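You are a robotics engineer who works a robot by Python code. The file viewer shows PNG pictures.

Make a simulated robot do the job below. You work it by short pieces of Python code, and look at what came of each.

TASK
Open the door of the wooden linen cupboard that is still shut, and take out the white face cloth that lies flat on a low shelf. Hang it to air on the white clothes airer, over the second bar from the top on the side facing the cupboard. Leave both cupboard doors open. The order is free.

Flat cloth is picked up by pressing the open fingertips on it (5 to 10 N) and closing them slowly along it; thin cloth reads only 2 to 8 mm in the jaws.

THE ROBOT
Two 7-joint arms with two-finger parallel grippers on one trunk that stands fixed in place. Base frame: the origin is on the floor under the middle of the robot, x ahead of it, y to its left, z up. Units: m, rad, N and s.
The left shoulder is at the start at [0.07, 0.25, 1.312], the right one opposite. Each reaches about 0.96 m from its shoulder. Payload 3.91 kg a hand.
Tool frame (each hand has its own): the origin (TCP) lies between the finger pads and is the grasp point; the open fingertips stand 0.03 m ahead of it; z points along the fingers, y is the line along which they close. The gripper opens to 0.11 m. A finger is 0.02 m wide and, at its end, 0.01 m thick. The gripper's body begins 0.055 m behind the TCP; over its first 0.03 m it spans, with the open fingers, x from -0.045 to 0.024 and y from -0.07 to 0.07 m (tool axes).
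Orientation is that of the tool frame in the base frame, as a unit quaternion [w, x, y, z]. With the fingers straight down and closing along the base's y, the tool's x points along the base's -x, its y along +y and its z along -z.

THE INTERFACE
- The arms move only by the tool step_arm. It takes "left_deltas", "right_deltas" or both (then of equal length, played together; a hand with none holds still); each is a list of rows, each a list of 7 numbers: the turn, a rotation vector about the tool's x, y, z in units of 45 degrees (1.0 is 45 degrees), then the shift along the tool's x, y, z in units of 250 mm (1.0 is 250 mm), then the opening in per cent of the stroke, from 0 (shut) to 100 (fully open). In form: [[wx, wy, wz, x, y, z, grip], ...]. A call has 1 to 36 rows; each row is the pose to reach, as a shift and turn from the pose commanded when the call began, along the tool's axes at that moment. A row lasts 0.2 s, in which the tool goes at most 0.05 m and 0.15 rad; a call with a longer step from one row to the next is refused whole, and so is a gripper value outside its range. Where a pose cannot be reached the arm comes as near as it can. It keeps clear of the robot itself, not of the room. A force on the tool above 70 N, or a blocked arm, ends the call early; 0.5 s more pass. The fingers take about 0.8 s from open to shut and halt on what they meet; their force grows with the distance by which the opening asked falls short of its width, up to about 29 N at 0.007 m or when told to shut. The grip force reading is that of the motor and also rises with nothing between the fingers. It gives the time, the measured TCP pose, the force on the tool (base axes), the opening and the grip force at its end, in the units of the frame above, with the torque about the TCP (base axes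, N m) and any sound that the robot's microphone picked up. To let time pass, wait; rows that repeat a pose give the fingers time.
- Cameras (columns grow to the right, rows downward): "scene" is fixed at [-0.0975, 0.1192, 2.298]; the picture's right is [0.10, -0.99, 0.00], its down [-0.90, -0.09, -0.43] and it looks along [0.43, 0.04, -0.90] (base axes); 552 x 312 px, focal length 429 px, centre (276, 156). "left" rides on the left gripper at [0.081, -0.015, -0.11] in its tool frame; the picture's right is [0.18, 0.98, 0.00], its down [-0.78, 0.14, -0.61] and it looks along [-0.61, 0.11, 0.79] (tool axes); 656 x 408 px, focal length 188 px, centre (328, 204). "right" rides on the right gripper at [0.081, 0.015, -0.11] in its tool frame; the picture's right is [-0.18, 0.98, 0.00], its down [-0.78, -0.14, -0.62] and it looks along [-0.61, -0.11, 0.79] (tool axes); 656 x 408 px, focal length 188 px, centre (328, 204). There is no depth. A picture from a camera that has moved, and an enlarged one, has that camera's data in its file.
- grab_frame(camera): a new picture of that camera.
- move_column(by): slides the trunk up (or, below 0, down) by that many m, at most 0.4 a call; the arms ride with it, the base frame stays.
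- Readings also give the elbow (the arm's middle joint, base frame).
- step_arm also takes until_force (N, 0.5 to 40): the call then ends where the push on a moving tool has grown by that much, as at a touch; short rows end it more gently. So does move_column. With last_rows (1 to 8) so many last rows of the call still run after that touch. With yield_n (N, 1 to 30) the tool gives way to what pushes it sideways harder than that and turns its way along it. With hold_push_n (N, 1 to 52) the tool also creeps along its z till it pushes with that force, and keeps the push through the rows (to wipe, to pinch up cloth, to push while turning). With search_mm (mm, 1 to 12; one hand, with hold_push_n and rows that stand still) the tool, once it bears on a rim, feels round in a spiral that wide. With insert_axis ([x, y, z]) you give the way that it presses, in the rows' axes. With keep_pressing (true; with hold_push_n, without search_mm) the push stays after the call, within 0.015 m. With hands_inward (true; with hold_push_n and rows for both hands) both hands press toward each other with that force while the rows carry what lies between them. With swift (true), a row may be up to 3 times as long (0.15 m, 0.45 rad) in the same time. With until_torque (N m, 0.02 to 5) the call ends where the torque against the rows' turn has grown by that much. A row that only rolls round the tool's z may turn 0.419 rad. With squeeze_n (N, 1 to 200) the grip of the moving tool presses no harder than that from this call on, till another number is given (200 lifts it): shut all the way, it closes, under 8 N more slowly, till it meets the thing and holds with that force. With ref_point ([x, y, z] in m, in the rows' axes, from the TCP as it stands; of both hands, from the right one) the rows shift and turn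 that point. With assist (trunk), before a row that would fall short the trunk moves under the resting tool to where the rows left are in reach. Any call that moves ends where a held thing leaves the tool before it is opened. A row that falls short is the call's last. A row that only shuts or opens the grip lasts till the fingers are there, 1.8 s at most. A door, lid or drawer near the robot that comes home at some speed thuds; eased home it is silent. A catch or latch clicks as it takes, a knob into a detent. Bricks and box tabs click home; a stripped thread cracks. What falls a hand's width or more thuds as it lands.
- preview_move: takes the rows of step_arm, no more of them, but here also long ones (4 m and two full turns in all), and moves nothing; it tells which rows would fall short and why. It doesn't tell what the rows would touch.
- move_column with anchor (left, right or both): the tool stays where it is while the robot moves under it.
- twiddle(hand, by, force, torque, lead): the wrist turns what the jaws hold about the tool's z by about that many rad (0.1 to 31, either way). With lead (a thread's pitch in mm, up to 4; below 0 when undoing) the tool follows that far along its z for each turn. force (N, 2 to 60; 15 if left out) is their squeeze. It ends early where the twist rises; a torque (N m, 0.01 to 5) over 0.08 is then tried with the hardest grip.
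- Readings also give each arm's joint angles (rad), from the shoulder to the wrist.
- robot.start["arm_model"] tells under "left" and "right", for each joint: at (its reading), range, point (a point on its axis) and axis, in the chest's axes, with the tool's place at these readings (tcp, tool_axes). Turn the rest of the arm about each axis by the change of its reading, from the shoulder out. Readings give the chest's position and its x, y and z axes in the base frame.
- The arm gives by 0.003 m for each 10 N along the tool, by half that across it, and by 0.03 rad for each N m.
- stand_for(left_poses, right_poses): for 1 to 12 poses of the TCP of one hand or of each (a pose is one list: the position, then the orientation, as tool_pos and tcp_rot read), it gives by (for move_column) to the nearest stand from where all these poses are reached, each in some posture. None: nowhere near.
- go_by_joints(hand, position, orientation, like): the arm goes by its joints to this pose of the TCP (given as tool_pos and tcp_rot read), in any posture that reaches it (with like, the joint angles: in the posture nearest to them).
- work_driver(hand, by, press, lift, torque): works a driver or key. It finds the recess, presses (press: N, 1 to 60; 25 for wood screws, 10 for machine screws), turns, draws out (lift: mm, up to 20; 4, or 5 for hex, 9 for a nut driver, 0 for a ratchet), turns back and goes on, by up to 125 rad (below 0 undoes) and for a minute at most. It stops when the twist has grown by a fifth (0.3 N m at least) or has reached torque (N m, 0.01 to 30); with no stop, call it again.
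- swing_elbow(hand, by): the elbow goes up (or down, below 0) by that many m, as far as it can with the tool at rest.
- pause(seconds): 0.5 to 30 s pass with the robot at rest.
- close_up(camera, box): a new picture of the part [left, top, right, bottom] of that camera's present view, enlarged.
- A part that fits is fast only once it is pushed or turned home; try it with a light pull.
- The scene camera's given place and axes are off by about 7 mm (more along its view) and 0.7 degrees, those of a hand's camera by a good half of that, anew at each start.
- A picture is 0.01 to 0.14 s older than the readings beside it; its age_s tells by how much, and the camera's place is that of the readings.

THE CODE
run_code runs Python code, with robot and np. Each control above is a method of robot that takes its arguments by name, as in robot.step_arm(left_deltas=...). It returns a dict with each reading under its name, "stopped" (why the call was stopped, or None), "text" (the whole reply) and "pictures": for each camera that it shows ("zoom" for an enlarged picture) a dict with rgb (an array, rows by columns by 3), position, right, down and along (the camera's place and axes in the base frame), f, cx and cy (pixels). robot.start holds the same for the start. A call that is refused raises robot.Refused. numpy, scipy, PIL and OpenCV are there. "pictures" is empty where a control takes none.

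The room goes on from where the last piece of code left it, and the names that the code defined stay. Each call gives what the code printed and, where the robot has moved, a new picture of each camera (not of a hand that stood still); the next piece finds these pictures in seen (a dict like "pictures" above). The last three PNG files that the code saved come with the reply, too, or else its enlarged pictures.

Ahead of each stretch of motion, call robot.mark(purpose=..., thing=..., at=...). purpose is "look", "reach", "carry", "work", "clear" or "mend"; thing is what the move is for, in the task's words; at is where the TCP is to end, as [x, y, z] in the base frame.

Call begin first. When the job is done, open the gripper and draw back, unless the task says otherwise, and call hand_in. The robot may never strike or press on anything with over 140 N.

Request:
begin()

```text
The code runs in /workdir/runs/start0.
t: 0.0
left_tool_pos: [0.3986, 0.1466, 1.3781]
left_tcp_rot: [0.0, -0.001, 1.0, 0.001]
left_force: [-1.0, -0.4, 0.3]
left_wrist_torque: [0.02, -0.01, -0.05]
left_grip_width: 0.1101
left_finger_force: 0.0
left_joint angles: [2.393, 0.724, -1.744, 2.079, 2.283, -1.618, 1.318]
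left_elbow: [0.2852, 0.5019, 1.5423]
right_tool_pos: [0.6224, -0.3474, 1.2706]
right_tcp_rot: [-0.001, 0.0, 1.0, 0.0]
right_force: [-1.2, -0.3, 0.3]
right_wrist_torque: [0.01, 0.01, -0.01]
right_grip_width: 0.1099
right_finger_force: 0.1
right_joint angles: [1.517, 0.859, -1.086, 1.559, -1.618, 2.012, -2.463]
right_elbow: [0.3457, -0.5419, 1.3076]
trunk travel left (down, up): [-0.747, 0.193]
chest position: [0.0042, 0.0003, 1.3112]
chest axes: [[1.0, 0.0004, -0.0036], [-0.0004, 1.0, 0.0005], [0.0036, -0.0005, 1.0]]
at 0 s; pictures: scene, right, left
```

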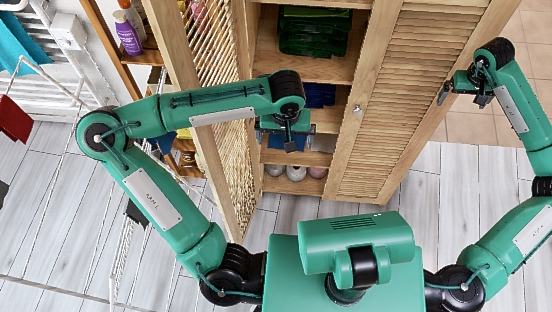

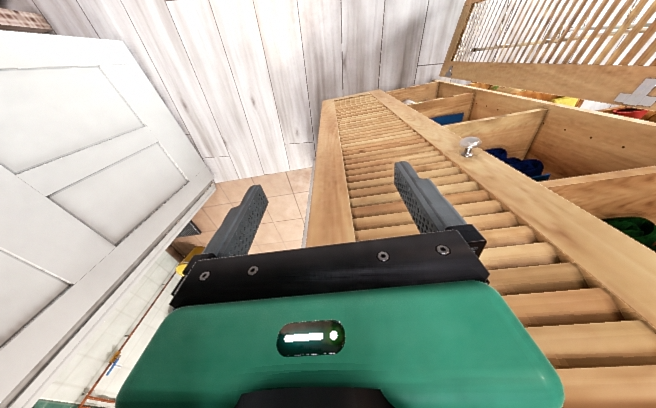

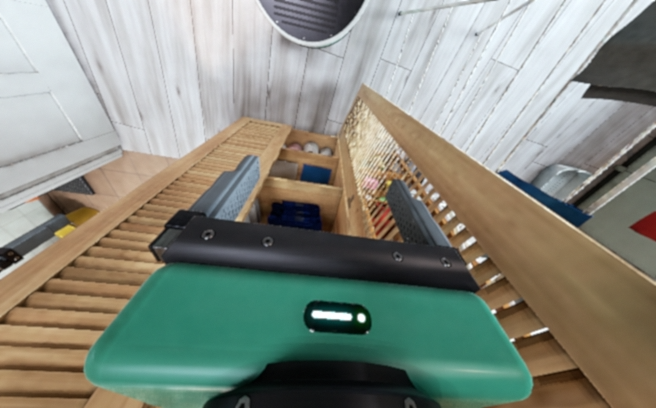

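```python
import numpy as np, json
from PIL import Image
print(robot.start.keys())
for k,v in robot.start.items():
    if k not in('pictures','text'): print(k, v)
for c,p in robot.start['pictures'].items():
    print(c,{k:(v if k!='rgb' else v.shape) for k,v in p.items()})
r=robot.close_up(camera='scene',box=[0,0,276,156]); Image.fromarray(r['pictures']['zoom']['rgb']).save('a.png')
r=robot.close_up(camera='scene',box=[0,130,276,312]); Image.fromarray(r['pictures']['zoom']['rgb']).save('b.png')
r=robot.close_up(camera='scene',box=[230,0,530,220]); Image.fromarray(r['pictures']['zoom']['rgb']).save('c.png')
print({k:(v if k!='rgb' else v.shape) for k,v in r['pictures']['zoom'].items()})
```

```text
dict_keys(['stopped', 'text', 't', 'left_tool_pos', 'left_tcp_rot', 'left_force', 'left_wrist_torque', 'left_grip_width', 'left_finger_force', 'left_joint angles', 'left_elbow', 'right_tool_pos', 'right_tcp_rot', 'right_force', 'right_wrist_torque', 'right_grip_width', 'right_finger_force', 'right_joint angles', 'right_elbow', 'trunk travel left (down, up)', 'chest position', 'chest axes', 'pictures', 'arm_model'])
stopped None
t 0.0
left_tool_pos [0.3986, 0.1466, 1.3781]
left_tcp_rot [0.0, -0.001, 1.0, 0.001]
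left_force [-1.0, -0.4, 0.3]
left_wrist_torque [0.02, -0.01, -0.05]
left_grip_width 0.1101
left_finger_force 0.0
left_joint angles [2.393, 0.724, -1.744, 2.079, 2.283, -1.618, 1.318]
left_elbow [0.2852, 0.5019, 1.5423]
right_tool_pos [0.6224, -0.3474, 1.2706]
right_tcp_rot [-0.001, 0.0, 1.0, 0.0]
right_force [-1.2, -0.3, 0.3]
right_wrist_torque [0.01, 0.01, -0.01]
right_grip_width 0.1099
right_finger_force 0.1
right_joint angles [1.517, 0.859, -1.086, 1.559, -1.618, 2.012, -2.463]
right_elbow [0.3457, -0.5419, 1.3076]
trunk travel left (down, up) [-0.747, 0.193]
chest position [0.0042, 0.0003, 1.3112]
chest axes [[1.0, 0.0004, -0.0036], [-0.0004, 1.0, 0.0005], [0.0036, -0.0005, 1.0]]
arm_model {'left': {'at': [2.3925, 0.72379, -1.74358, 2.07781, 2.28289, -1.61862, 1.31842], 'range': [[-1.15192, 2.96706], [-0.40143, 2.56563], [-2.56563, 2.56563], [0.03491, 2.51327], [-2.86234, 2.86234], [-2.00713, 2.00713], [-3.00197, 3.00197]], 'point': [[0.0652, 0.175, 0.0005], [0.0652, 0.2506, 0.0005], [0.1262, 0.3301, 0.0665], [0.2799, 0.5009, 0.2278], [0.324, 0.3908, 0.2469], [0.387, 0.1476, 0.2596], [0.3874, 0.1475, 0.2046]], 'axis': [[0.0, -1.0, 0.0005], [-0.7348, 0.0003, 0.6783], [-0.5082, -0.6625, -0.5503], [0.6466, 0.1285, -0.7519], [-0.2505, 0.9668, -0.0502], [-0.9679, -0.2511, -0.0064], [-0.0068, 0.0008, 1.0]], 'slides': [False, False, False, False, False, False, False], 'tcp': [0.3883, 0.1474, 0.0696], 'tool_axes': [[-1.0, -0.0014, -0.0068], [-0.0014, 1.0, -0.0008], [0.0068, -0.0008, -1.0]]}, 'right': {'at': [1.51704, 0.85835, -1.08647, 1.55823, -1.61757, 2.01184, -2.46196], 'range': [[-1.15192, 2.96706], [-0.40143, 2.56563], [-2.56563, 2.56563], [0.03491, 2.51327], [-2.86234, 2.86234], [-2.00713, 2.00713], [-3.00197, 3.00197]], 'point': [[0.0652, -0.1738, 0.0007], [0.0652, -0.2494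, 0.0007], [0.1436, -0.3402, -0.0032], [0.3402, -0.5405, -0.0036], [0.436, -0.4884, 0.0466], [0.6122, -0.3452, 0.155], [0.6126, -0.3452, 0.1]], 'axis': [[0.0, -1.0, 0.0005], [-0.0501, -0.0005, -0.9987], [0.6529, -0.7567, -0.0324], [-0.3077, -0.304, 0.9016], [0.7003, 0.5692, 0.4309], [-0.6291, 0.7773, -0.0044], [0.0062, -0.0006, -1.0]], 'slides': [False, False, False, False, False, False, False], 'tcp': [0.6134, -0.3453, -0.035], 'tool_axes': [[-1.0, -0.0008, -0.0062], [-0.0008, 1.0, -0.0006], [0.0062, -0.0006, -1.0]]}}
scene {'position': array([-0.0975,  0.1192,  2.298 ]), 'right': array([ 0.1007, -0.9949,  0.    ]), 'down': array([-0.8983, -0.0909, -0.4299]), 'along': array([ 0.4278,  0.0433, -0.9029]), 'f': 428.6, 'cx': 276.0, 'cy': 156.0, 'age_s': 0.078, 'rgb': (312, 552, 3)}
right {'position': array([ 0.5419, -0.3321,  1.3807]), 'right': array([ 1.771e-01,  9.842e-01, -2.000e-04]), 'down': array([ 0.7768, -0.1396,  0.6141]), 'along': array([ 0.6044, -0.1089, -0.7893]), 'f': 187.5, 'cx': 328.0, 'cy': 204.0, 'age_s': 0.022, 'rgb': (408, 656, 3)}
left {'position': array([0.3175, 0.1303, 1.4897]), 'right': array([-1.807e-01,  9.836e-01, -4.000e-04]), 'down': array([0.7747, 0.1426, 0.616 ]), 'along': array([ 0.606 ,  0.111 , -0.7878]), 'f': 187.5, 'cx': 328.0, 'cy': 204.0, 'age_s': 0.031, 'rgb': (408, 656, 3)}
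{'position': array([-0.0975,  0.1192,  2.298 ]), 'right': array([ 0.1007, -0.9949,  0.    ]), 'down': array([-0.8983, -0.0909, -0.4299]), 'along': array([ 0.4278,  0.0433, -0.9029]), 'f': 607.8, 'cx': 160.6, 'cy': 221.2, 'age_s': 0.078, 'rgb': (312, 552, 3)}
at 0 s; pictures: a.png, b.png, c.png
```

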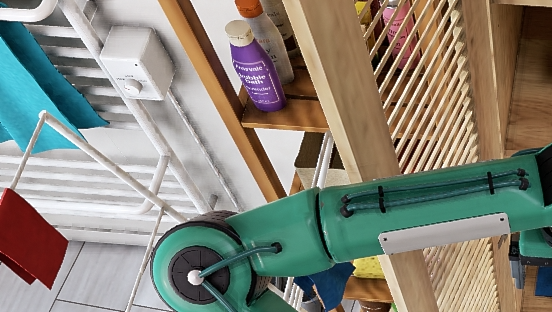

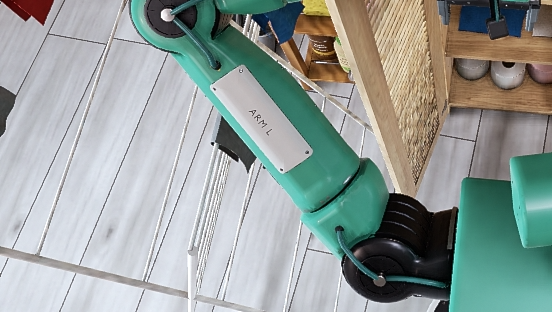

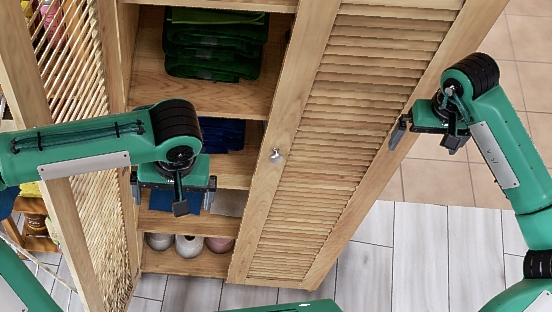

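```python
import cv2
from scipy.spatial.transform import Rotation as Rot
def ray(p,u,v):
    d=p['along']+p['right']*(u-p['cx'])/p['f']+p['down']*(v-p['cy'])/p['f']
    return np.array(p['position']),d/np.linalg.norm(d)
def proj(p,X):
    d=np.array(X)-p['position']; z=d@p['along']
    return np.stack([p['cx']+p['f']*(d@p['right'])/z,p['cy']+p['f']*(d@p['down'])/z],-1)
def tri(obs):
    A=np.zeros((3,3));b=np.zeros(3);rs=[]
    for p,u,v in obs:
        o,d=ray(p,u,v);M=np.eye(3)-np.outer(d,d);A+=M;b+=M@o;rs.append((o,d))
    X=np.linalg.solve(A,b)
    return X,[float(np.linalg.norm(np.cross(X-o,d))) for o,d in rs]
def onz(p,u,v,z):
    o,d=ray(p,u,v);return o+d*(z-o[2])/d[2]
def onx(p,u,v,x):
    o,d=ray(p,u,v);return o+d*(x-o[0])/d[0]
def zoom(cam,box,name,s=2):
    r=robot.close_up(camera=cam,box=box);p=dict(r['pictures']['zoom'])
    im=cv2.resize(p['rgb'],None,fx=s,fy=s,interpolation=cv2.INTER_CUBIC)
    q=dict(p);q['rgb']=im;q['f']=p['f']*s;q['cx']=p['cx']*s;q['cy']=p['cy']*s
    Image.fromarray(im).save(name);return q
np.set_printoptions(precision=4,suppress=True)
S0=robot.start['pictures']
zs=zoom('scene',[250,80,420,215],'a.png')
zr=zoom('right',[310,40,560,200],'b.png')
zl=zoom('left',[200,70,420,240],'c.png')
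```

```text
at 0 s; pictures: a.png, b.png, c.png
```

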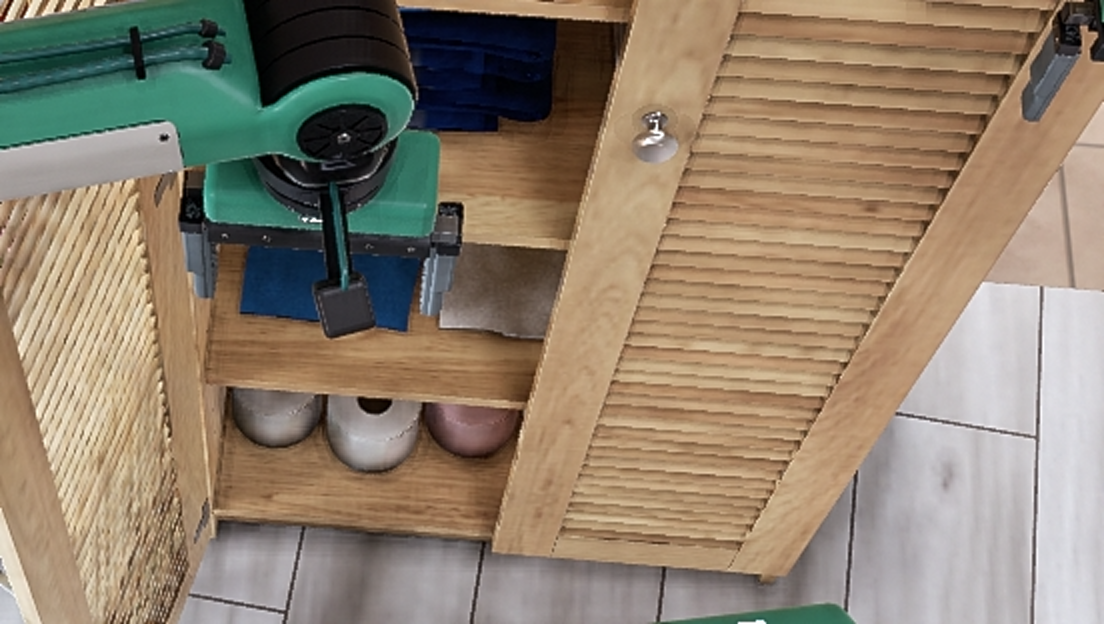

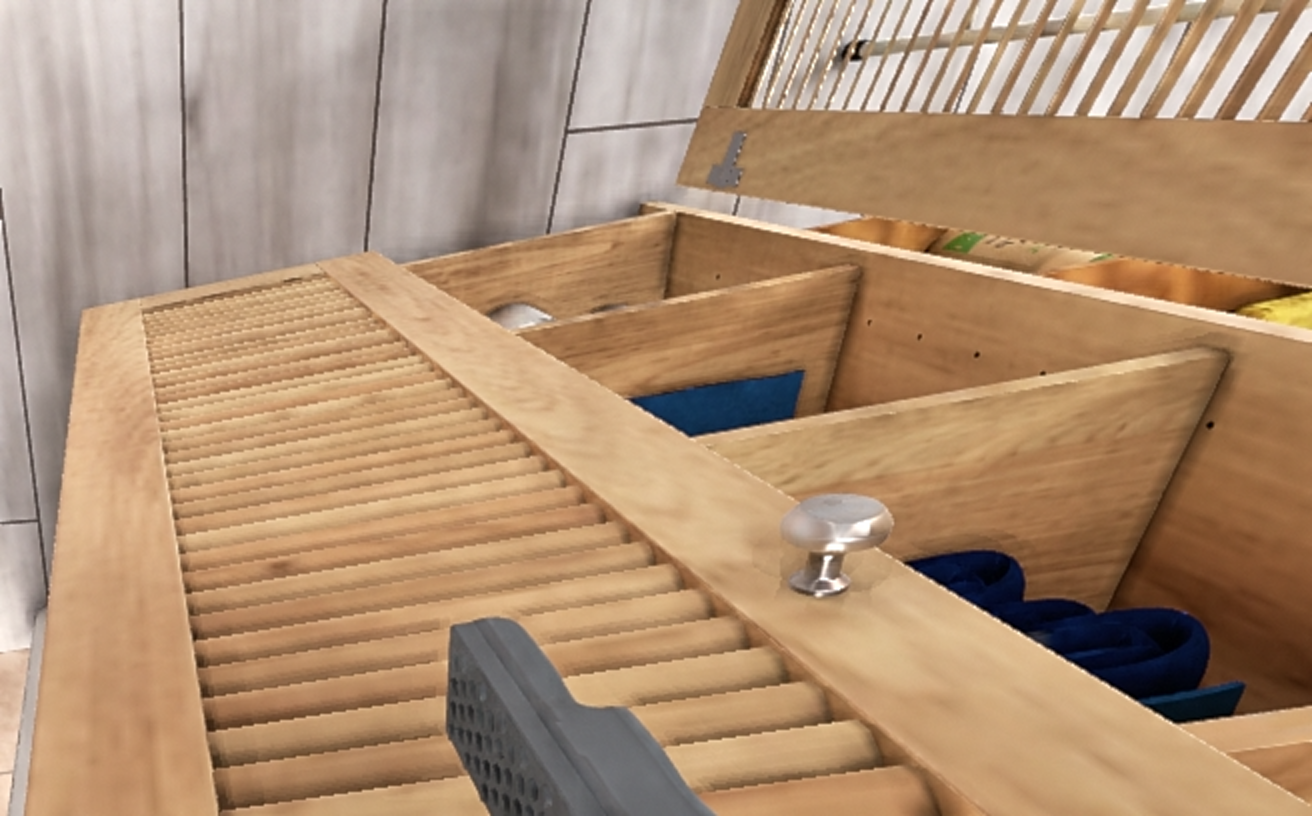

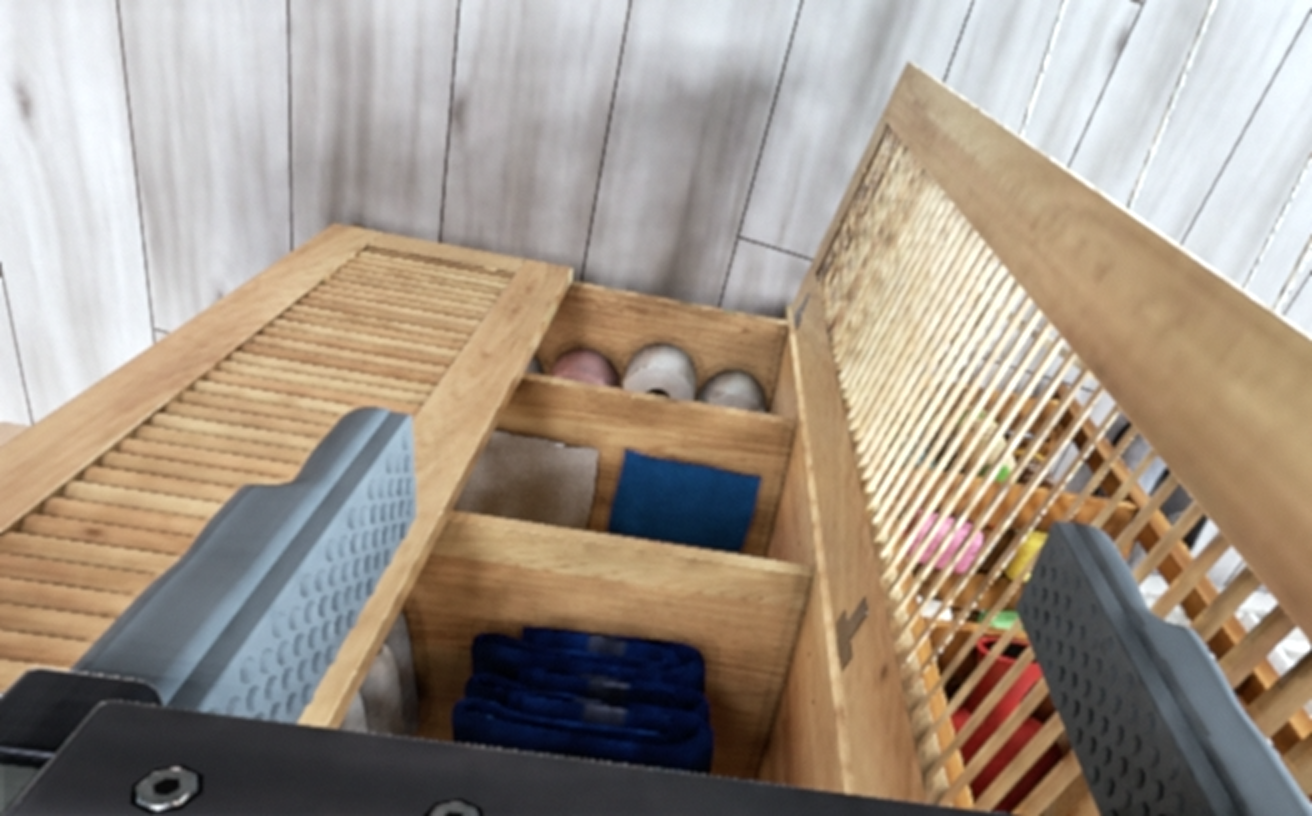

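```python
def T(n,*o): 
    X,e=tri(o);print(n,X,np.round(e,4));return X
T('knob',(zs,655,146),(zr,836,520))
T('knobbase',(zs,655,118),(zr,820,583))
T('door bl',(zs,493,552),(zr,378,253),(zl,572,268))
T('door br',(zs,783,577),(zr,83,310),(zl,335,224))
T('blue fl',(zs,240,312),(zr,804,371),(zl,760,477))
T('blue fr',(zs,407,331),(zl,626,450))
T('pale fl',(zs,440,327),(zl,598,449))
T('shelf1 fl',(zs,205,381),(zr,860,266),(zl,795,420))
T('shelf2 fl',(zr,1228,352),(zl,810,567))
T('shelf0 fl',(zs,215,515),(zr,675,212),(zl,788,320))
za=zoom('scene',[0,0,280,312],'a.png',3)
zb=zoom('left',[380,0,656,260],'b.png',2)
zc=zoom('right',[420,0,656,150],'c.png',2)
```

```text
knob [ 0.7137 -0.0835  1.0167] [0.0045 0.0045]
knobbase [ 0.7386 -0.0832  1.0174] [0.0048 0.0048]
door bl [ 0.7416 -0.0517  0.058 ] [0.0156 0.0072 0.0105]
door br [ 0.7461 -0.4049  0.0424] [0.0112 0.0012 0.0117]
blue fl [0.8473 0.2544 0.4275] [0.0154 0.0053 0.0104]
blue fr [0.7059 0.0868 0.6943] [0.0112 0.0112]
pale fl [0.7734 0.0512 0.5708] [0.01 0.01]
shelf1 fl [0.768  0.2839 0.4181] [0.0154 0.0077 0.0086]
shelf2 fl [0.7695 0.2785 0.7741] [0.0028 0.0028]
shelf0 fl [0.7581 0.2863 0.0591] [0.0192 0.0096 0.0107]
at 0 s; pictures: a.png, b.png, c.png
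```

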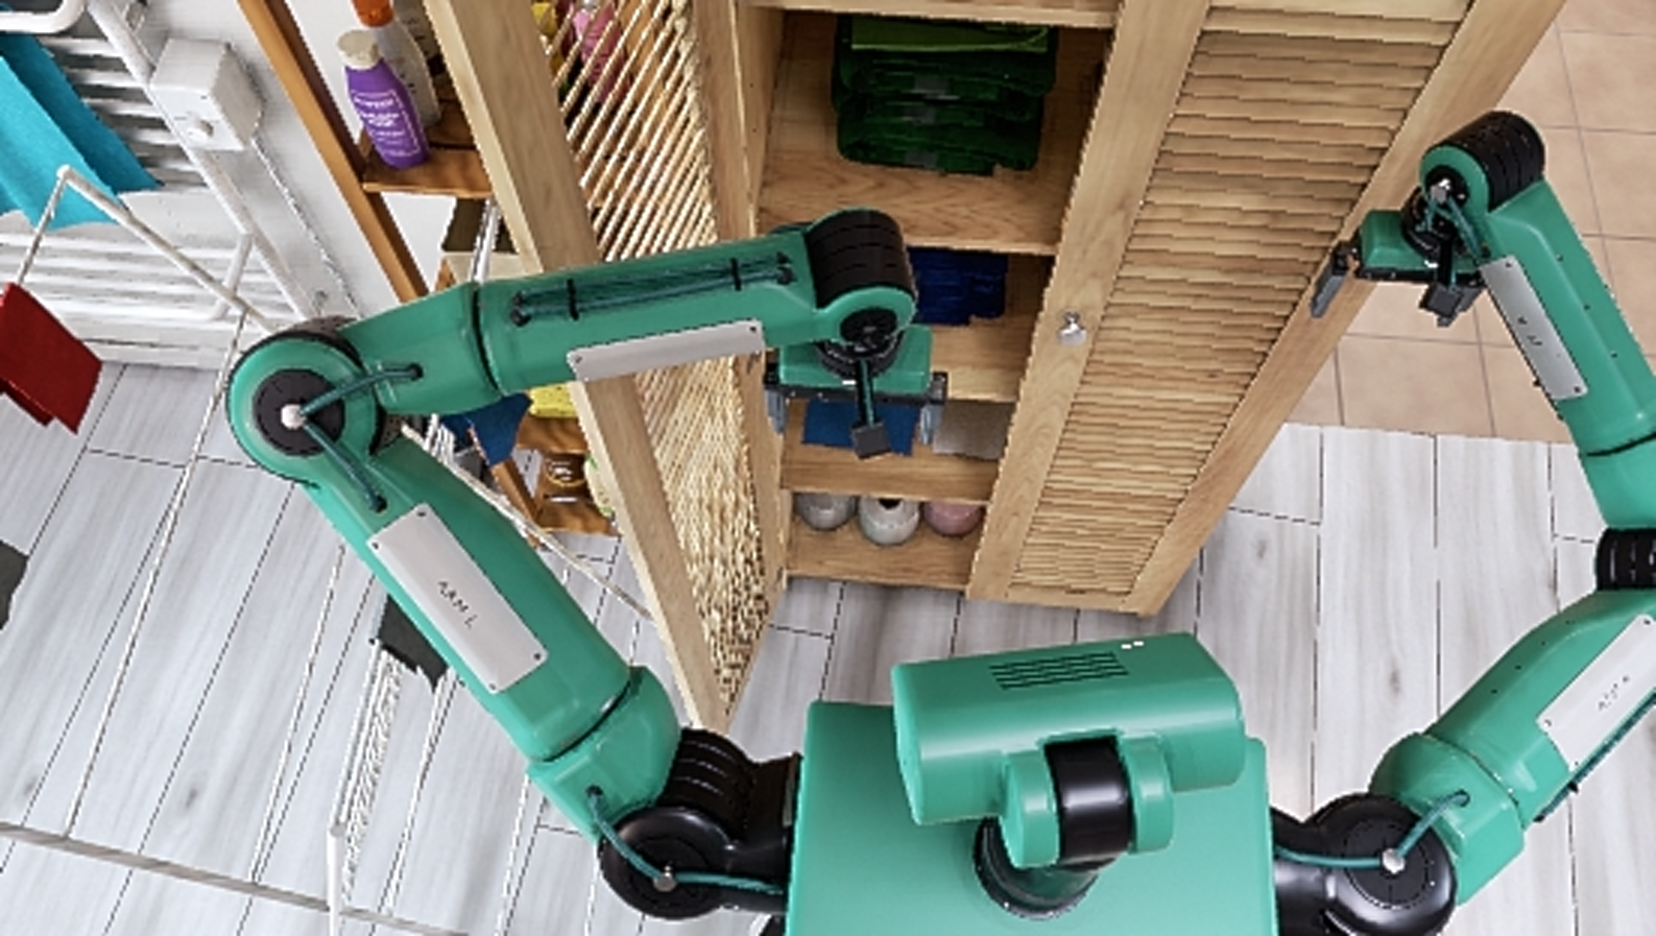

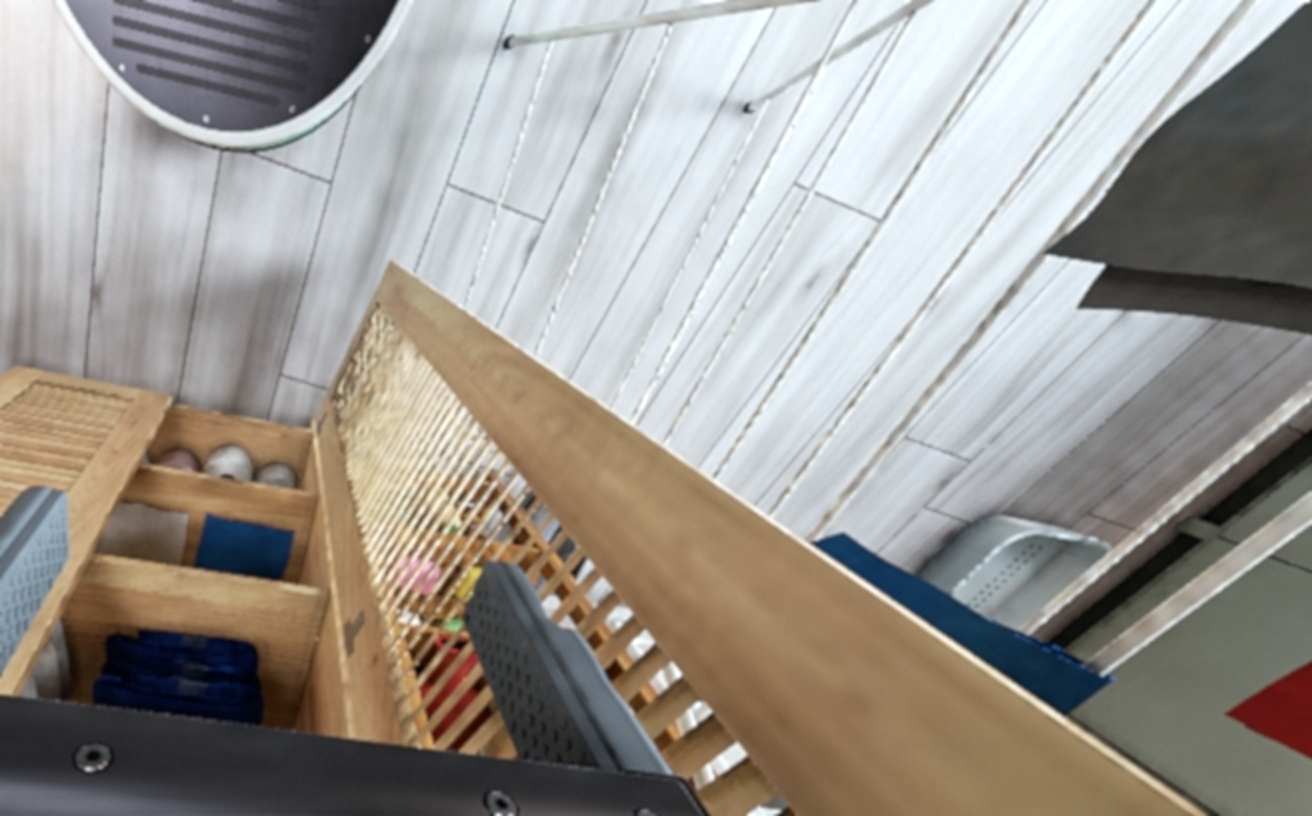

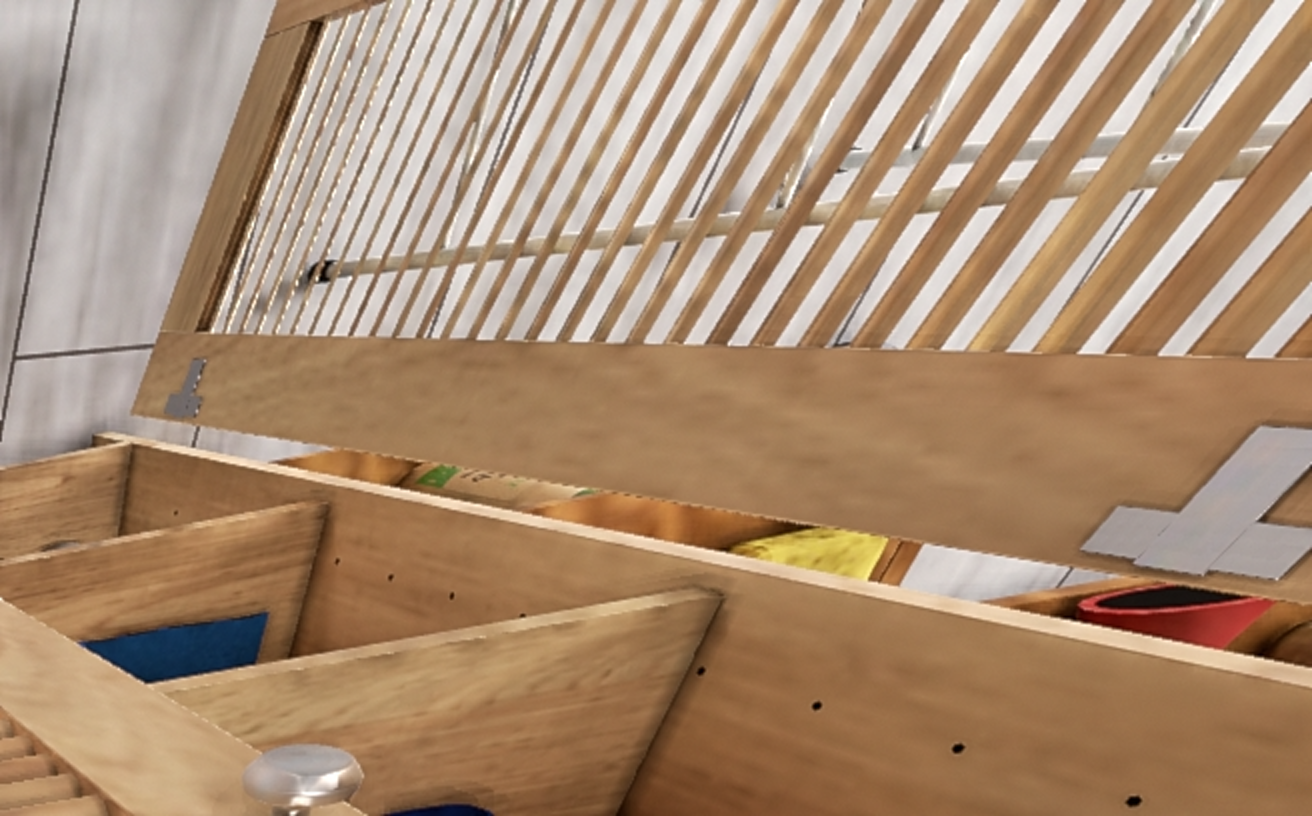

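```python
print('feet',onz(zb,508,42,0.01),onz(zb,748,107,0.01),onz(zc,320,271,0.01),onz(zc,845,157,0.01))
print('left door outer bottom',onz(zl,910,63,0.05),onz(za,725,735,0.05),'hinge',onz(zl,790,308,0.05),onz(zr,678,182,0.05))
print('room door',onz(S0['right'],215,187,0.01),onz(S0['right'],124,40,0.01), onz(S0['left'],122,153,0.01))
print('pale',onz(zs,440,327,0.42),onz(zl,598,449,0.42),onz(zs,545,338,0.42),onz(zl,497,431,0.42))
print('blue',onz(zs,240,312,0.42),onz(zs,407,331,0.42),onz(zl,760,477,0.42),onz(zl,626,450,0.42))
z1=zoom('scene',[60,170,180,312],'a.png',3)
z2=zoom('scene',[100,40,220,190],'b.png',3)
z3=zoom('left',[500,0,656,250],'c.png',2)
```

```text
feet [0.0551 0.489  0.01  ] [0.0549 0.9653 0.01  ] [0.6512 0.4838 0.01  ] [0.65   0.9677 0.01  ]
left door outer bottom [0.4061 0.376  0.05  ] [0.4309 0.3551 0.05  ] hinge [0.7533 0.2859 0.05  ] [0.7377 0.2958 0.05  ]
room door [ 1.2351 -1.4506  0.01  ] [ 0.2652 -1.4252  0.01  ] [ 1.2376 -1.4323  0.01  ]
pale [0.8376 0.0432 0.42  ] [0.8611 0.0402 0.42  ] [ 0.8358 -0.0677  0.42  ] [ 0.8594 -0.0885  0.42  ]
blue [0.8339 0.2552 0.42  ] [0.8294 0.0775 0.42  ] [0.8626 0.2536 0.42  ] [0.8559 0.0759 0.42  ]
at 0 s; pictures: a.png, b.png, c.png
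```

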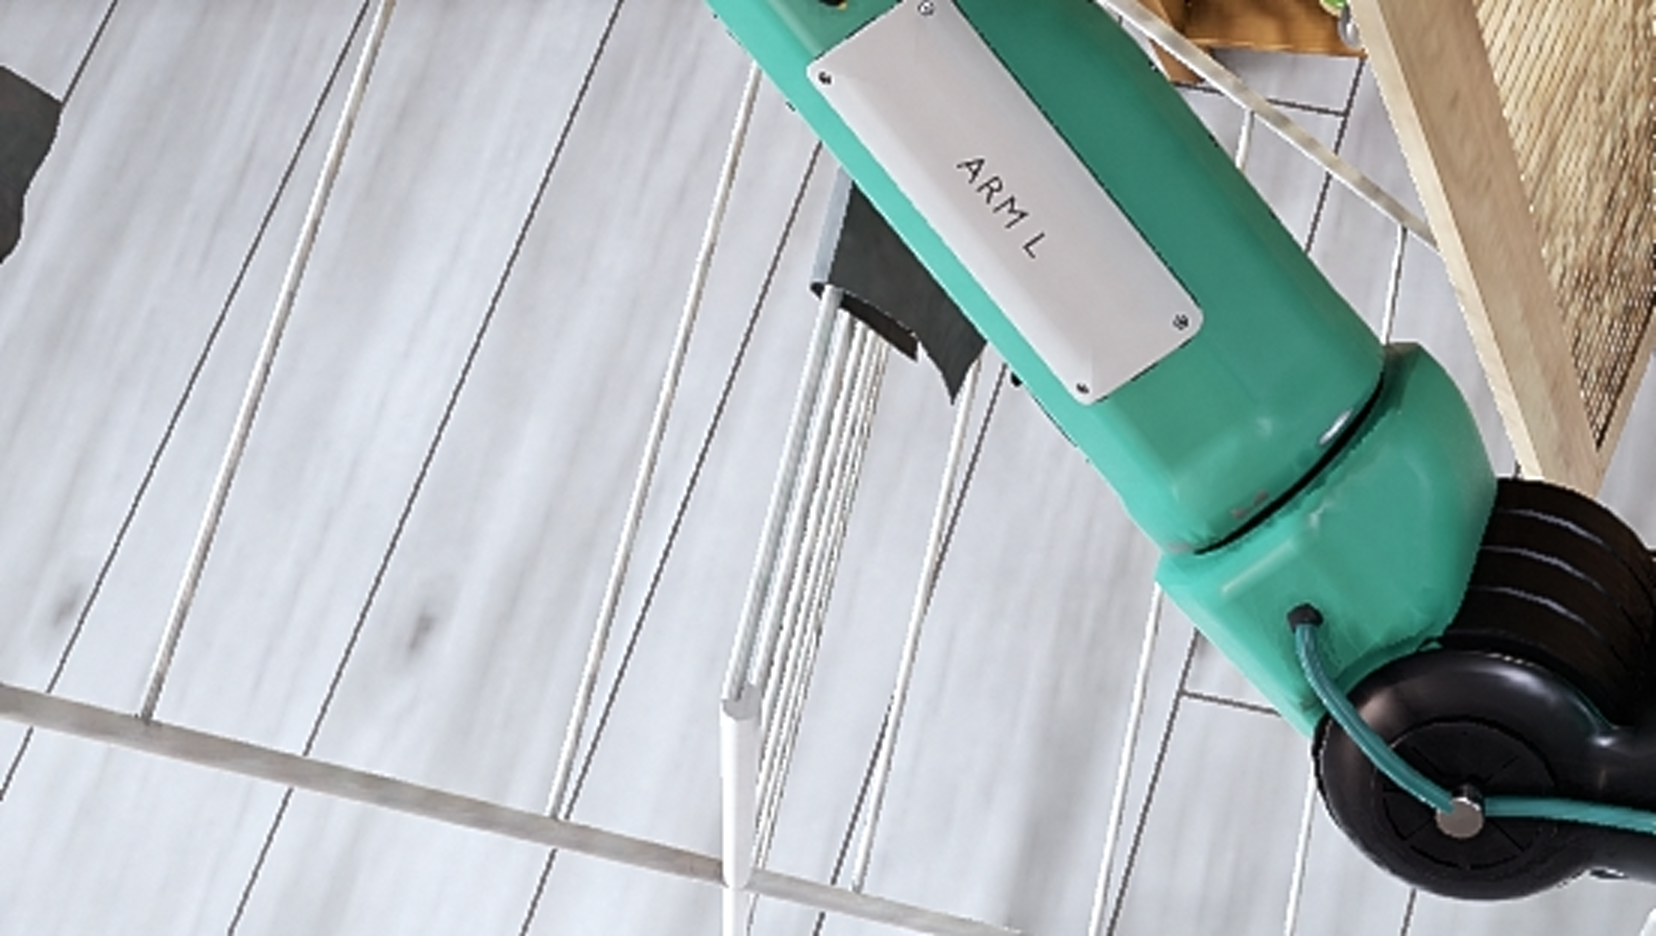

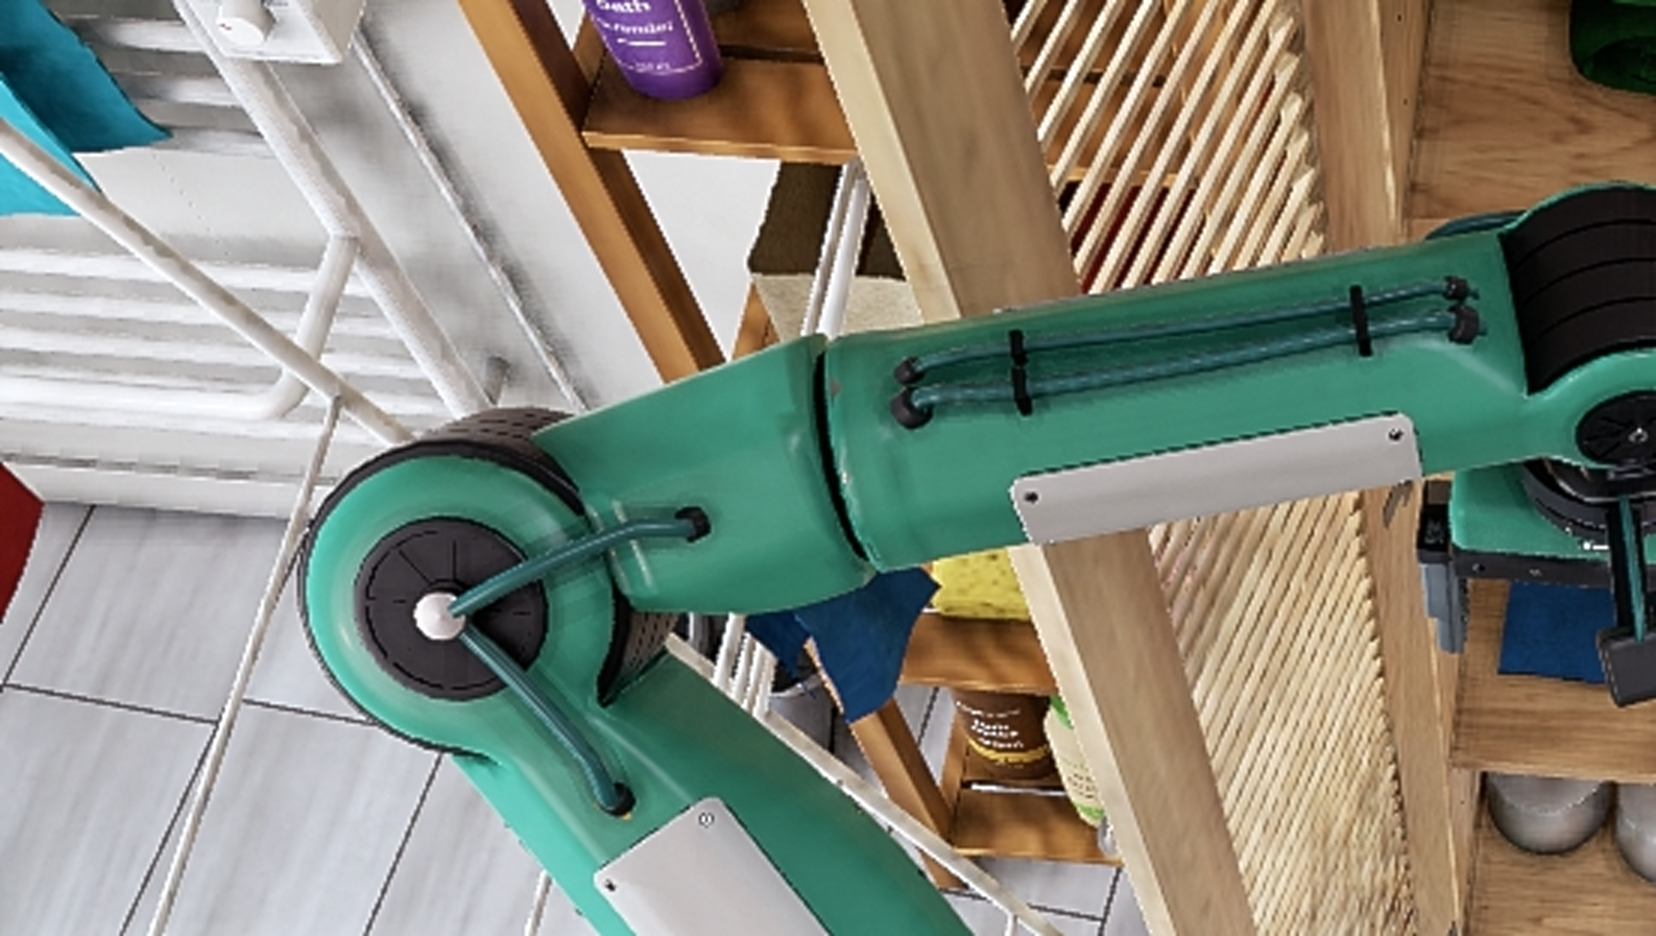

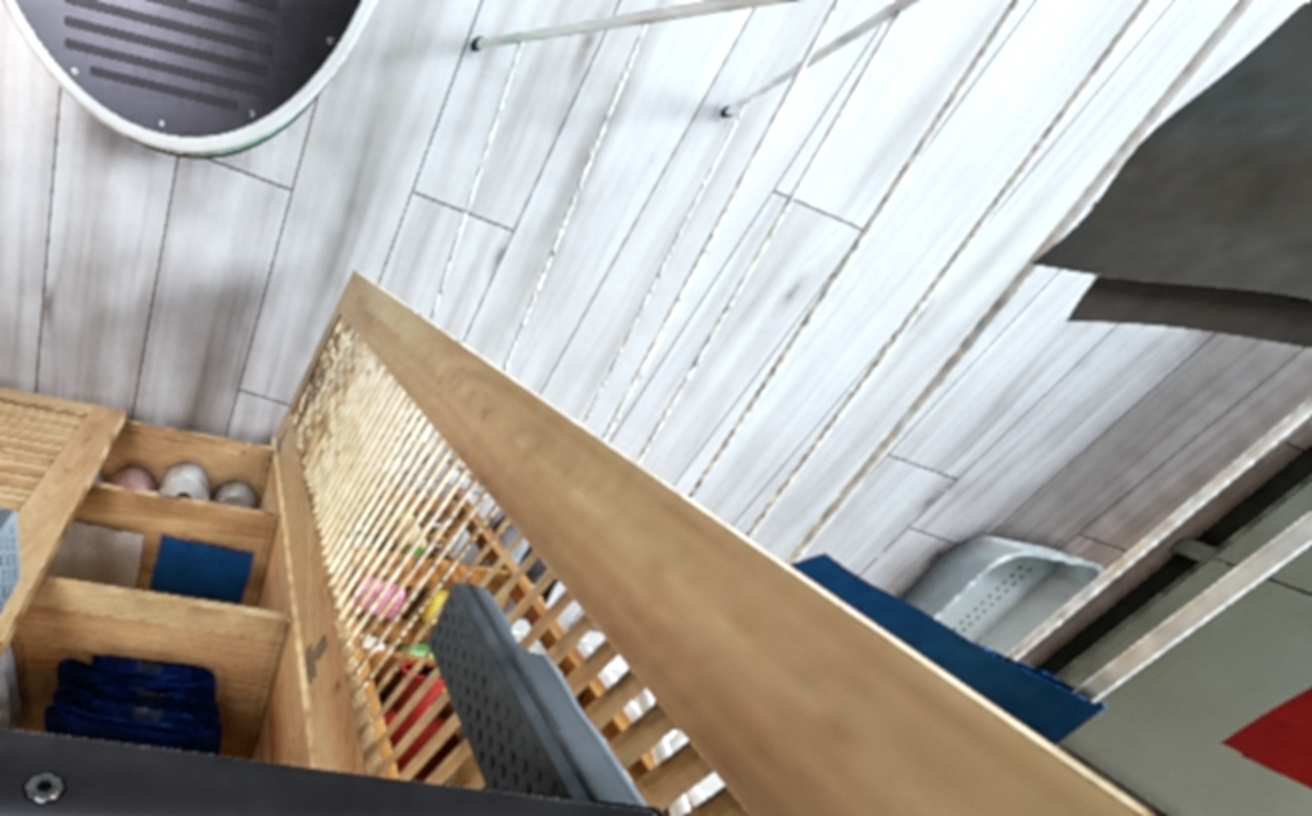

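```python
for n,(u,v) in dict(top=(738,705),b5=(146,727),b4=(555,830),cross=(735,868),b3=(857,895)).items(): print(n,onx(z1,u,v,0.055))
print('far top',onx(za,64,172,0.651),'far b5',onx(z2,338,392,0.651),onx(z2,1012,915,0.651))
print('left cam near frame',[onx(zb,u,v,0.055) for u,v in[(508,42),(551,36),(672,18),(800,2)]])
print('other',[onx(zb,u,v,0.055) for u,v in[(748,107),(758,103),(826,60),(905,12)]])
print('right cam far frame',[onx(zc,u,v,0.651) for u,v in[(320,271),(445,258),(780,218),(1140,175),(1300,160)]])
T('grey corner',(z1,953,402),(zb,1046,253))
T('grey corner2',(z1,915,360),(zb,1079,307))
T('blue corner',(z2,848,722),(zb,812,542))
```

```text
top [0.055  0.5669 1.147 ]
b5 [0.055  0.9782 0.8418]
b4 [0.055  0.9015 0.5192]
cross [0.055  0.8368 0.3884]
b3 [0.055  0.791  0.2788]
far top [0.651  0.9727 1.2511] far b5 [0.651  0.8868 1.0097] [0.651  0.6374 0.2623]
left cam near frame [array([0.055 , 0.4891, 0.0097]), array([0.055 , 0.5292, 0.1184]), array([0.055 , 0.6124, 0.3543]), array([0.055 , 0.6786, 0.5174])]
other [array([0.055 , 0.9649, 0.0107]), array([0.055 , 0.9535, 0.0561]), array([0.055 , 0.8405, 0.3617]), array([0.055 , 0.7665, 0.569 ])]
right cam far frame [array([0.651 , 0.4826, 0.0119]), array([0.651 , 0.5151, 0.145 ]), array([0.651 , 0.602 , 0.3665]), array([0.651 , 0.6643, 0.5251]), array([0.651 , 0.6683, 0.594 ])]
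grey corner [0.2386 0.5567 1.0689] [0.0375 0.0375]
grey corner2 [0.2546 0.568  1.0972] [0.0426 0.0426]
blue corner [0.4336 0.5167 1.1301] [0.0102 0.0102]
at 0 s; pictures: none, as the robot has not moved
```

```python
from scipy.spatial.transform import Slerp
from scipy.optimize import least_squares
AM=robot.start['arm_model']
ST=dict(robot.start)
def upd(r):
    for k,v in r.items():
        if k not in('pictures',): ST[k]=v
    return r
def q2R(q): return Rot.from_quat([q[1],q[2],q[3],q[0]]).as_matrix()
def R2q(R):
    q=Rot.from_matrix(R).as_quat();return [float(q[3]),float(q[0]),float(q[1]),float(q[2])]
def fk(h,q,cz=None):
    m=AM[h];R=np.eye(3);t=np.zeros(3);pts=[]
    for i in range(7):
        a=np.array(m['axis'][i]);a=a/np.linalg.norm(a);p=np.array(m['point'][i])
        pts.append(R@p+t)
        Ri=Rot.from_rotvec(a*(q[i]-m['at'][i])).as_matrix()
        t=R@(p-Ri@p)+t;R=R@Ri
    tcp=R@np.array(m['tcp'])+t;Rt=R@np.array(m['tool_axes']).T
    C=np.array(ST['chest position']).copy()
    if cz is not None:C[2]=cz
    A=np.array(ST['chest axes']).T
    return A@tcp+C,A@Rt,np.array([A@p+C for p in pts])
for h in('left','right'):
    p,R,pts=fk(h,ST[h+'_joint angles']);print(p,ST[h+'_tool_pos'],pts[3],ST[h+'_elbow']);print(R)
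def pose(h): return np.array(ST[h+'_tool_pos']),q2R(ST[h+'_tcp_rot'])
def mkR(z,x=None,y=None):
    z=np.array(z,float);z/=np.linalg.norm(z)
    if x is not None:
        x=np.array(x,float);x=x-z*(x@z);x/=np.linalg.norm(x);y=np.cross(z,x)
    else:
        y=np.array(y,float);y=y-z*(y@z);y/=np.linalg.norm(y);x=np.cross(y,z)
    return np.stack([x,y,z],1)
def Rz(a): return Rot.from_euler('z',a,degrees=True).as_matrix()
def torows(p0,R0,poses):
    rows=[]
    for p,R,g in poses:
        w=Rot.from_matrix(R0.T@R).as_rotvec()/(np.pi/4);s=R0.T@(np.array(p)-p0)/0.25
        rows.append([float(v) for v in(*w,*s,g)])
    return rows
HINGE=np.array([0.748,-0.405,0]);KN=np.array([0.710,-0.083,1.017])
def arc(a,p=KN): return HINGE+Rz(a)@(p-HINGE)
p0,R0=pose('right')
for nm,x in dict(camdown=[0,0,-1],camright=[0,-1,0],camleft=[0,1,0]).items():
    Rk=mkR([1,0,0],x=x)
    ps=[(KN-[0.09,0,0],Rk,60),(KN,Rk,60)]+[(arc(a),Rz(a)@Rk,0) for a in range(10,101,10)]
    print(nm,robot.preview_move(right_deltas=torows(p0,R0,ps))['text'])
```

```text
[0.3924 0.1478 1.3793] [0.3986, 0.1466, 1.3781] [0.2846 0.5013 1.5383] [0.2852, 0.5019, 1.5423]
[[-1.     -0.0009  0.0033]
 [-0.0008  1.     -0.0001]
 [-0.0033 -0.0001 -1.    ]]
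[ 0.6175 -0.345   1.274 ] [0.6224, -0.3474, 1.2706] [ 0.3444 -0.5402  1.3061] [0.3457, -0.5419, 1.3076]
[[-1.     -0.0021  0.0033]
 [-0.0021  1.     -0.0005]
 [-0.0033 -0.0005 -1.    ]]
camdown right hand would fall short: row 1, 2, 3, 4, 5, 6, 7, 8, 9, 10, 11, 12 (row 1: joint 5 at its end (1 is at the shoulder); short by 0.118 m and 0.506 rad; another posture of the arm reaches the last pose; with assist the robot looks for a place from which the rows are in reach)
camright right hand would fall short: row 1, 2, 3, 4, 5, 6, 7, 8, 9, 10, 11 (row 1: joint 3, 5 at its end (1 is at the shoulder); short by 0.051 m and 0.314 rad; another posture of the arm reaches the last pose; with assist the robot looks for a place from which the rows are in reach)
camleft right hand would fall short: row 1, 2, 3, 4, 12 (row 1: joint 5 at its end (1 is at the shoulder); short by 0.117 m and 0.663 rad; another posture of the arm reaches the last pose; with assist the robot looks for a place from which the rows are in reach)
at 0 s; pictures: scene
```

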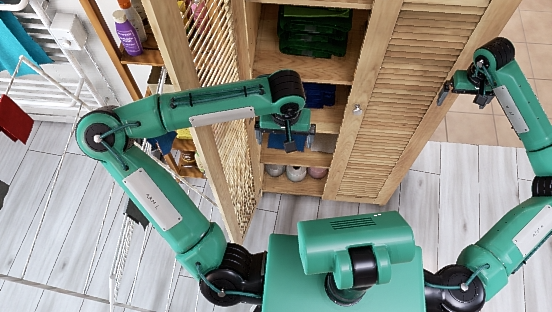

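```python
def rod(a,t):
    K=np.array([[0,-a[2],a[1]],[a[2],0,-a[0]],[-a[1],a[0],0]]);return np.eye(3)+np.sin(t)*K+(1-np.cos(t))*K@K
MM={h:dict(a=[np.array(a)/np.linalg.norm(a) for a in AM[h]['axis']],p=np.array(AM[h]['point']),at=np.array(AM[h]['at']),lo=np.array(AM[h]['range'])[:,0],hi=np.array(AM[h]['range'])[:,1],tcp=np.array(AM[h]['tcp']),Rt=np.array(AM[h]['tool_axes']).T) for h in AM}
def fkj(h,q,cz=None):
    m=MM[h];R=np.array(ST['chest axes']).T.copy();t=np.array(ST['chest position'],float).copy()
    if cz is not None:t[2]=cz
    pts=[];ax=[]
    for i in range(7):
        pts.append(R@m['p'][i]+t);ax.append(R@m['a'][i])
        Ri=rod(m['a'][i],q[i]-m['at'][i]);t=R@(m['p'][i]-Ri@m['p'][i])+t;R=R@Ri
    tcp=R@m['tcp']+t;pts=np.array(pts);ax=np.array(ax)
    J=np.vstack([np.cross(ax,tcp-pts).T,ax.T])
    return tcp,R@m['Rt'],pts,J
def ik(h,p,R,q0,cz=None,it=80,mar=0.03,center=0.0):
    m=MM[h];q=np.array(q0,float);lo=m['lo']+mar;hi=m['hi']-mar;q=np.clip(q,lo,hi)
    for k in range(it):
        t,Rt,pts,J=fkj(h,q,cz)
        e=np.r_[p-t,0.3*Rot.from_matrix(R@Rt.T).as_rotvec()];J=J.copy();J[3:]*=0.3
        if np.linalg.norm(e)<2e-4 and k>0:break
        W=np.ones(7)
        for _ in range(3):
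            Jw=J*W;dq=W*(Jw.T@np.linalg.solve(Jw@Jw.T+1e-4*np.eye(6),e))
            bad=((q<=lo+1e-9)&(dq<0))|((q>=hi-1e-9)&(dq>0))
            if not bad.any():break
            W[bad]=0
        n=np.abs(dq).max()
        if n>0.3:dq*=0.3/n
        q=np.clip(q+dq,lo,hi)
    return q,np.linalg.norm(e),pts
def margin(h,q): m=MM[h];return np.minimum(q-m['lo'],m['hi']-q)
rng=np.random.default_rng(0)
def allik(h,p,R,cz=None,n=40):
    out=[]
    for i in range(n):
        q,e,pts=ik(h,p,R,rng.uniform(MM[h]['lo'],MM[h]['hi']),cz)
        if e<1e-3: out.append((q,pts))
    return out
qr0=np.array(ST['right_joint angles'])
np.set_printoptions(precision=2,suppress=True,linewidth=170)
for nm,x in dict(camdown=[0,0,-1],camright=[0,-1,0],camleft=[0,1,0],camup=[0,0,1]).items():
    Rk=mkR([1,0,0],x=x)
    sols=allik('right',KN-[0.08,0,0],Rk)
    sols.sort(key=lambda s:np.linalg.norm(s[0]-qr0))
    print(nm,len(sols))
    for q,pts in sols[:12:3]:
        qq=q;worst=0;mm=9
        for a in range(0,101,5):
            qq,e,pp=ik('right',arc(a),Rz(a)@Rk,qq);worst=max(worst,e);mm=min(mm,margin('right',qq).min())
        print('  ',q,pts[3],'->',qq,pp[3],round(worst,4),round(mm,2))
```

```text
camdown 9
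   [ 0.51  0.45 -1.09  1.83  2.28  1.1  -1.68] [ 0.26 -0.41  1.  ] -> [ 0.8   1.28 -1.37  1.18 -0.16  1.82  0.96] [ 0.17 -0.63  1.22] 0.0001 0.19
   [ 0.27  0.28 -0.76  1.83  2.2   0.86 -1.91] [ 0.19 -0.34  0.94] -> [ 0.17  1.04 -0.25  1.18  2.57 -1.95 -1.82] [ 0.12 -0.59  1.11] 0.0001 0.05
   [ 0.91  0.53 -1.58  1.83 -0.69 -1.36  1.75] [ 0.35 -0.43  1.09] -> [ 1.22  1.03 -2.54  1.   -2.83 -1.98  2.97] [ 0.27 -0.59  1.22] 0.2043 0.03
camright 21
   [-0.03 -0.37 -0.14  1.83 -0.5  -0.26 -1.46] [ 0.08 -0.1   0.94] -> [ 0.44  1.23 -0.83  1.18 -0.31  1.85 -0.47] [ 0.14 -0.62  1.18] 0.0002 0.03
   [ 0.46  0.42 -1.02  1.83 -0.88 -1.05 -0.16] [ 0.24 -0.4   0.98] -> [ 1.48  1.11 -2.54  1.09 -2.83 -1.9   2.2 ] [ 0.26 -0.6   1.28] 0.0289 0.03
   [ 0.6   0.48 -1.2   1.83 -0.82 -1.17 -0.04] [ 0.28 -0.42  1.02] -> [ 1.48  1.11 -2.54  1.09 -2.83 -1.9   2.2 ] [ 0.26 -0.6   1.28] 0.0289 0.03
   [ 1.39  0.39 -2.19  1.83 -0.37 -1.62  0.6 ] [ 0.44 -0.38  1.23] -> [ 1.48  1.11 -2.54  1.09 -2.83 -1.9   2.2 ] [ 0.26 -0.6   1.28] 0.0289 0.03
camleft 21
   [ 0.9   0.53 -1.57  1.83 -0.69 -1.36 -2.97] [ 0.35 -0.43  1.09] -> [ 1.48  1.11 -2.54  1.09 -2.83 -1.9  -0.94] [ 0.26 -0.6   1.28] 0.0288 0.03
   [ 1.52  0.28 -2.37  1.83 -0.24 -1.67 -2.38] [ 0.46 -0.35  1.28] -> [ 1.48  1.11 -2.54  1.09 -2.83 -1.9  -0.94] [ 0.26 -0.6   1.28] 0.0288 0.03
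   [ 0.02 -0.17 -0.3   1.83  2.29  0.41 -0.92] [ 0.1  -0.18  0.92] -> [ 0.21  1.09 -0.38  1.18  2.64 -1.92 -0.31] [ 0.13 -0.6   1.13] 0.0002 0.03
   [-0.02 -0.33 -0.17  1.83  2.53  0.29 -1.31] [ 0.08 -0.12  0.93] -> [ 0.21  1.09 -0.38  1.18  2.64 -1.92 -0.31] [ 0.13 -0.6   1.13] 0.0002 0.03
camup 14
   [ 0.02 -0.17 -0.3   1.83 -0.85 -0.4  -2.5 ] [ 0.09 -0.17  0.92] -> [ 0.29  1.16 -0.57  1.18 -0.41  1.88 -1.96] [ 0.13 -0.61  1.16] 0.0002 0.13
   [ 0.41  0.39 -0.95  1.83 -0.9  -1.   -1.77] [ 0.23 -0.38  0.97] -> [ 0.16  1.   -0.17  1.18 -0.62  1.98 -1.78] [ 0.12 -0.58  1.1 ] 0.0001 0.03
   [ 1.34  0.42 -2.13  1.83 -0.41 -1.59 -1.03] [ 0.43 -0.4   1.22] -> [ 1.48  1.11 -2.54  1.09 -2.83 -1.9   0.63] [ 0.26 -0.6   1.28] 0.0288 0.03
   [ 1.63  0.15 -2.54  1.83 -0.09 -1.7  -0.63] [ 0.47 -0.3   1.32] -> [ 1.48  1.11 -2.54  1.09 -2.83 -1.9   0.63] [ 0.26 -0.6   1.28] 0.0288 0.03
at 0 s; pictures: none, as the robot has not moved
```

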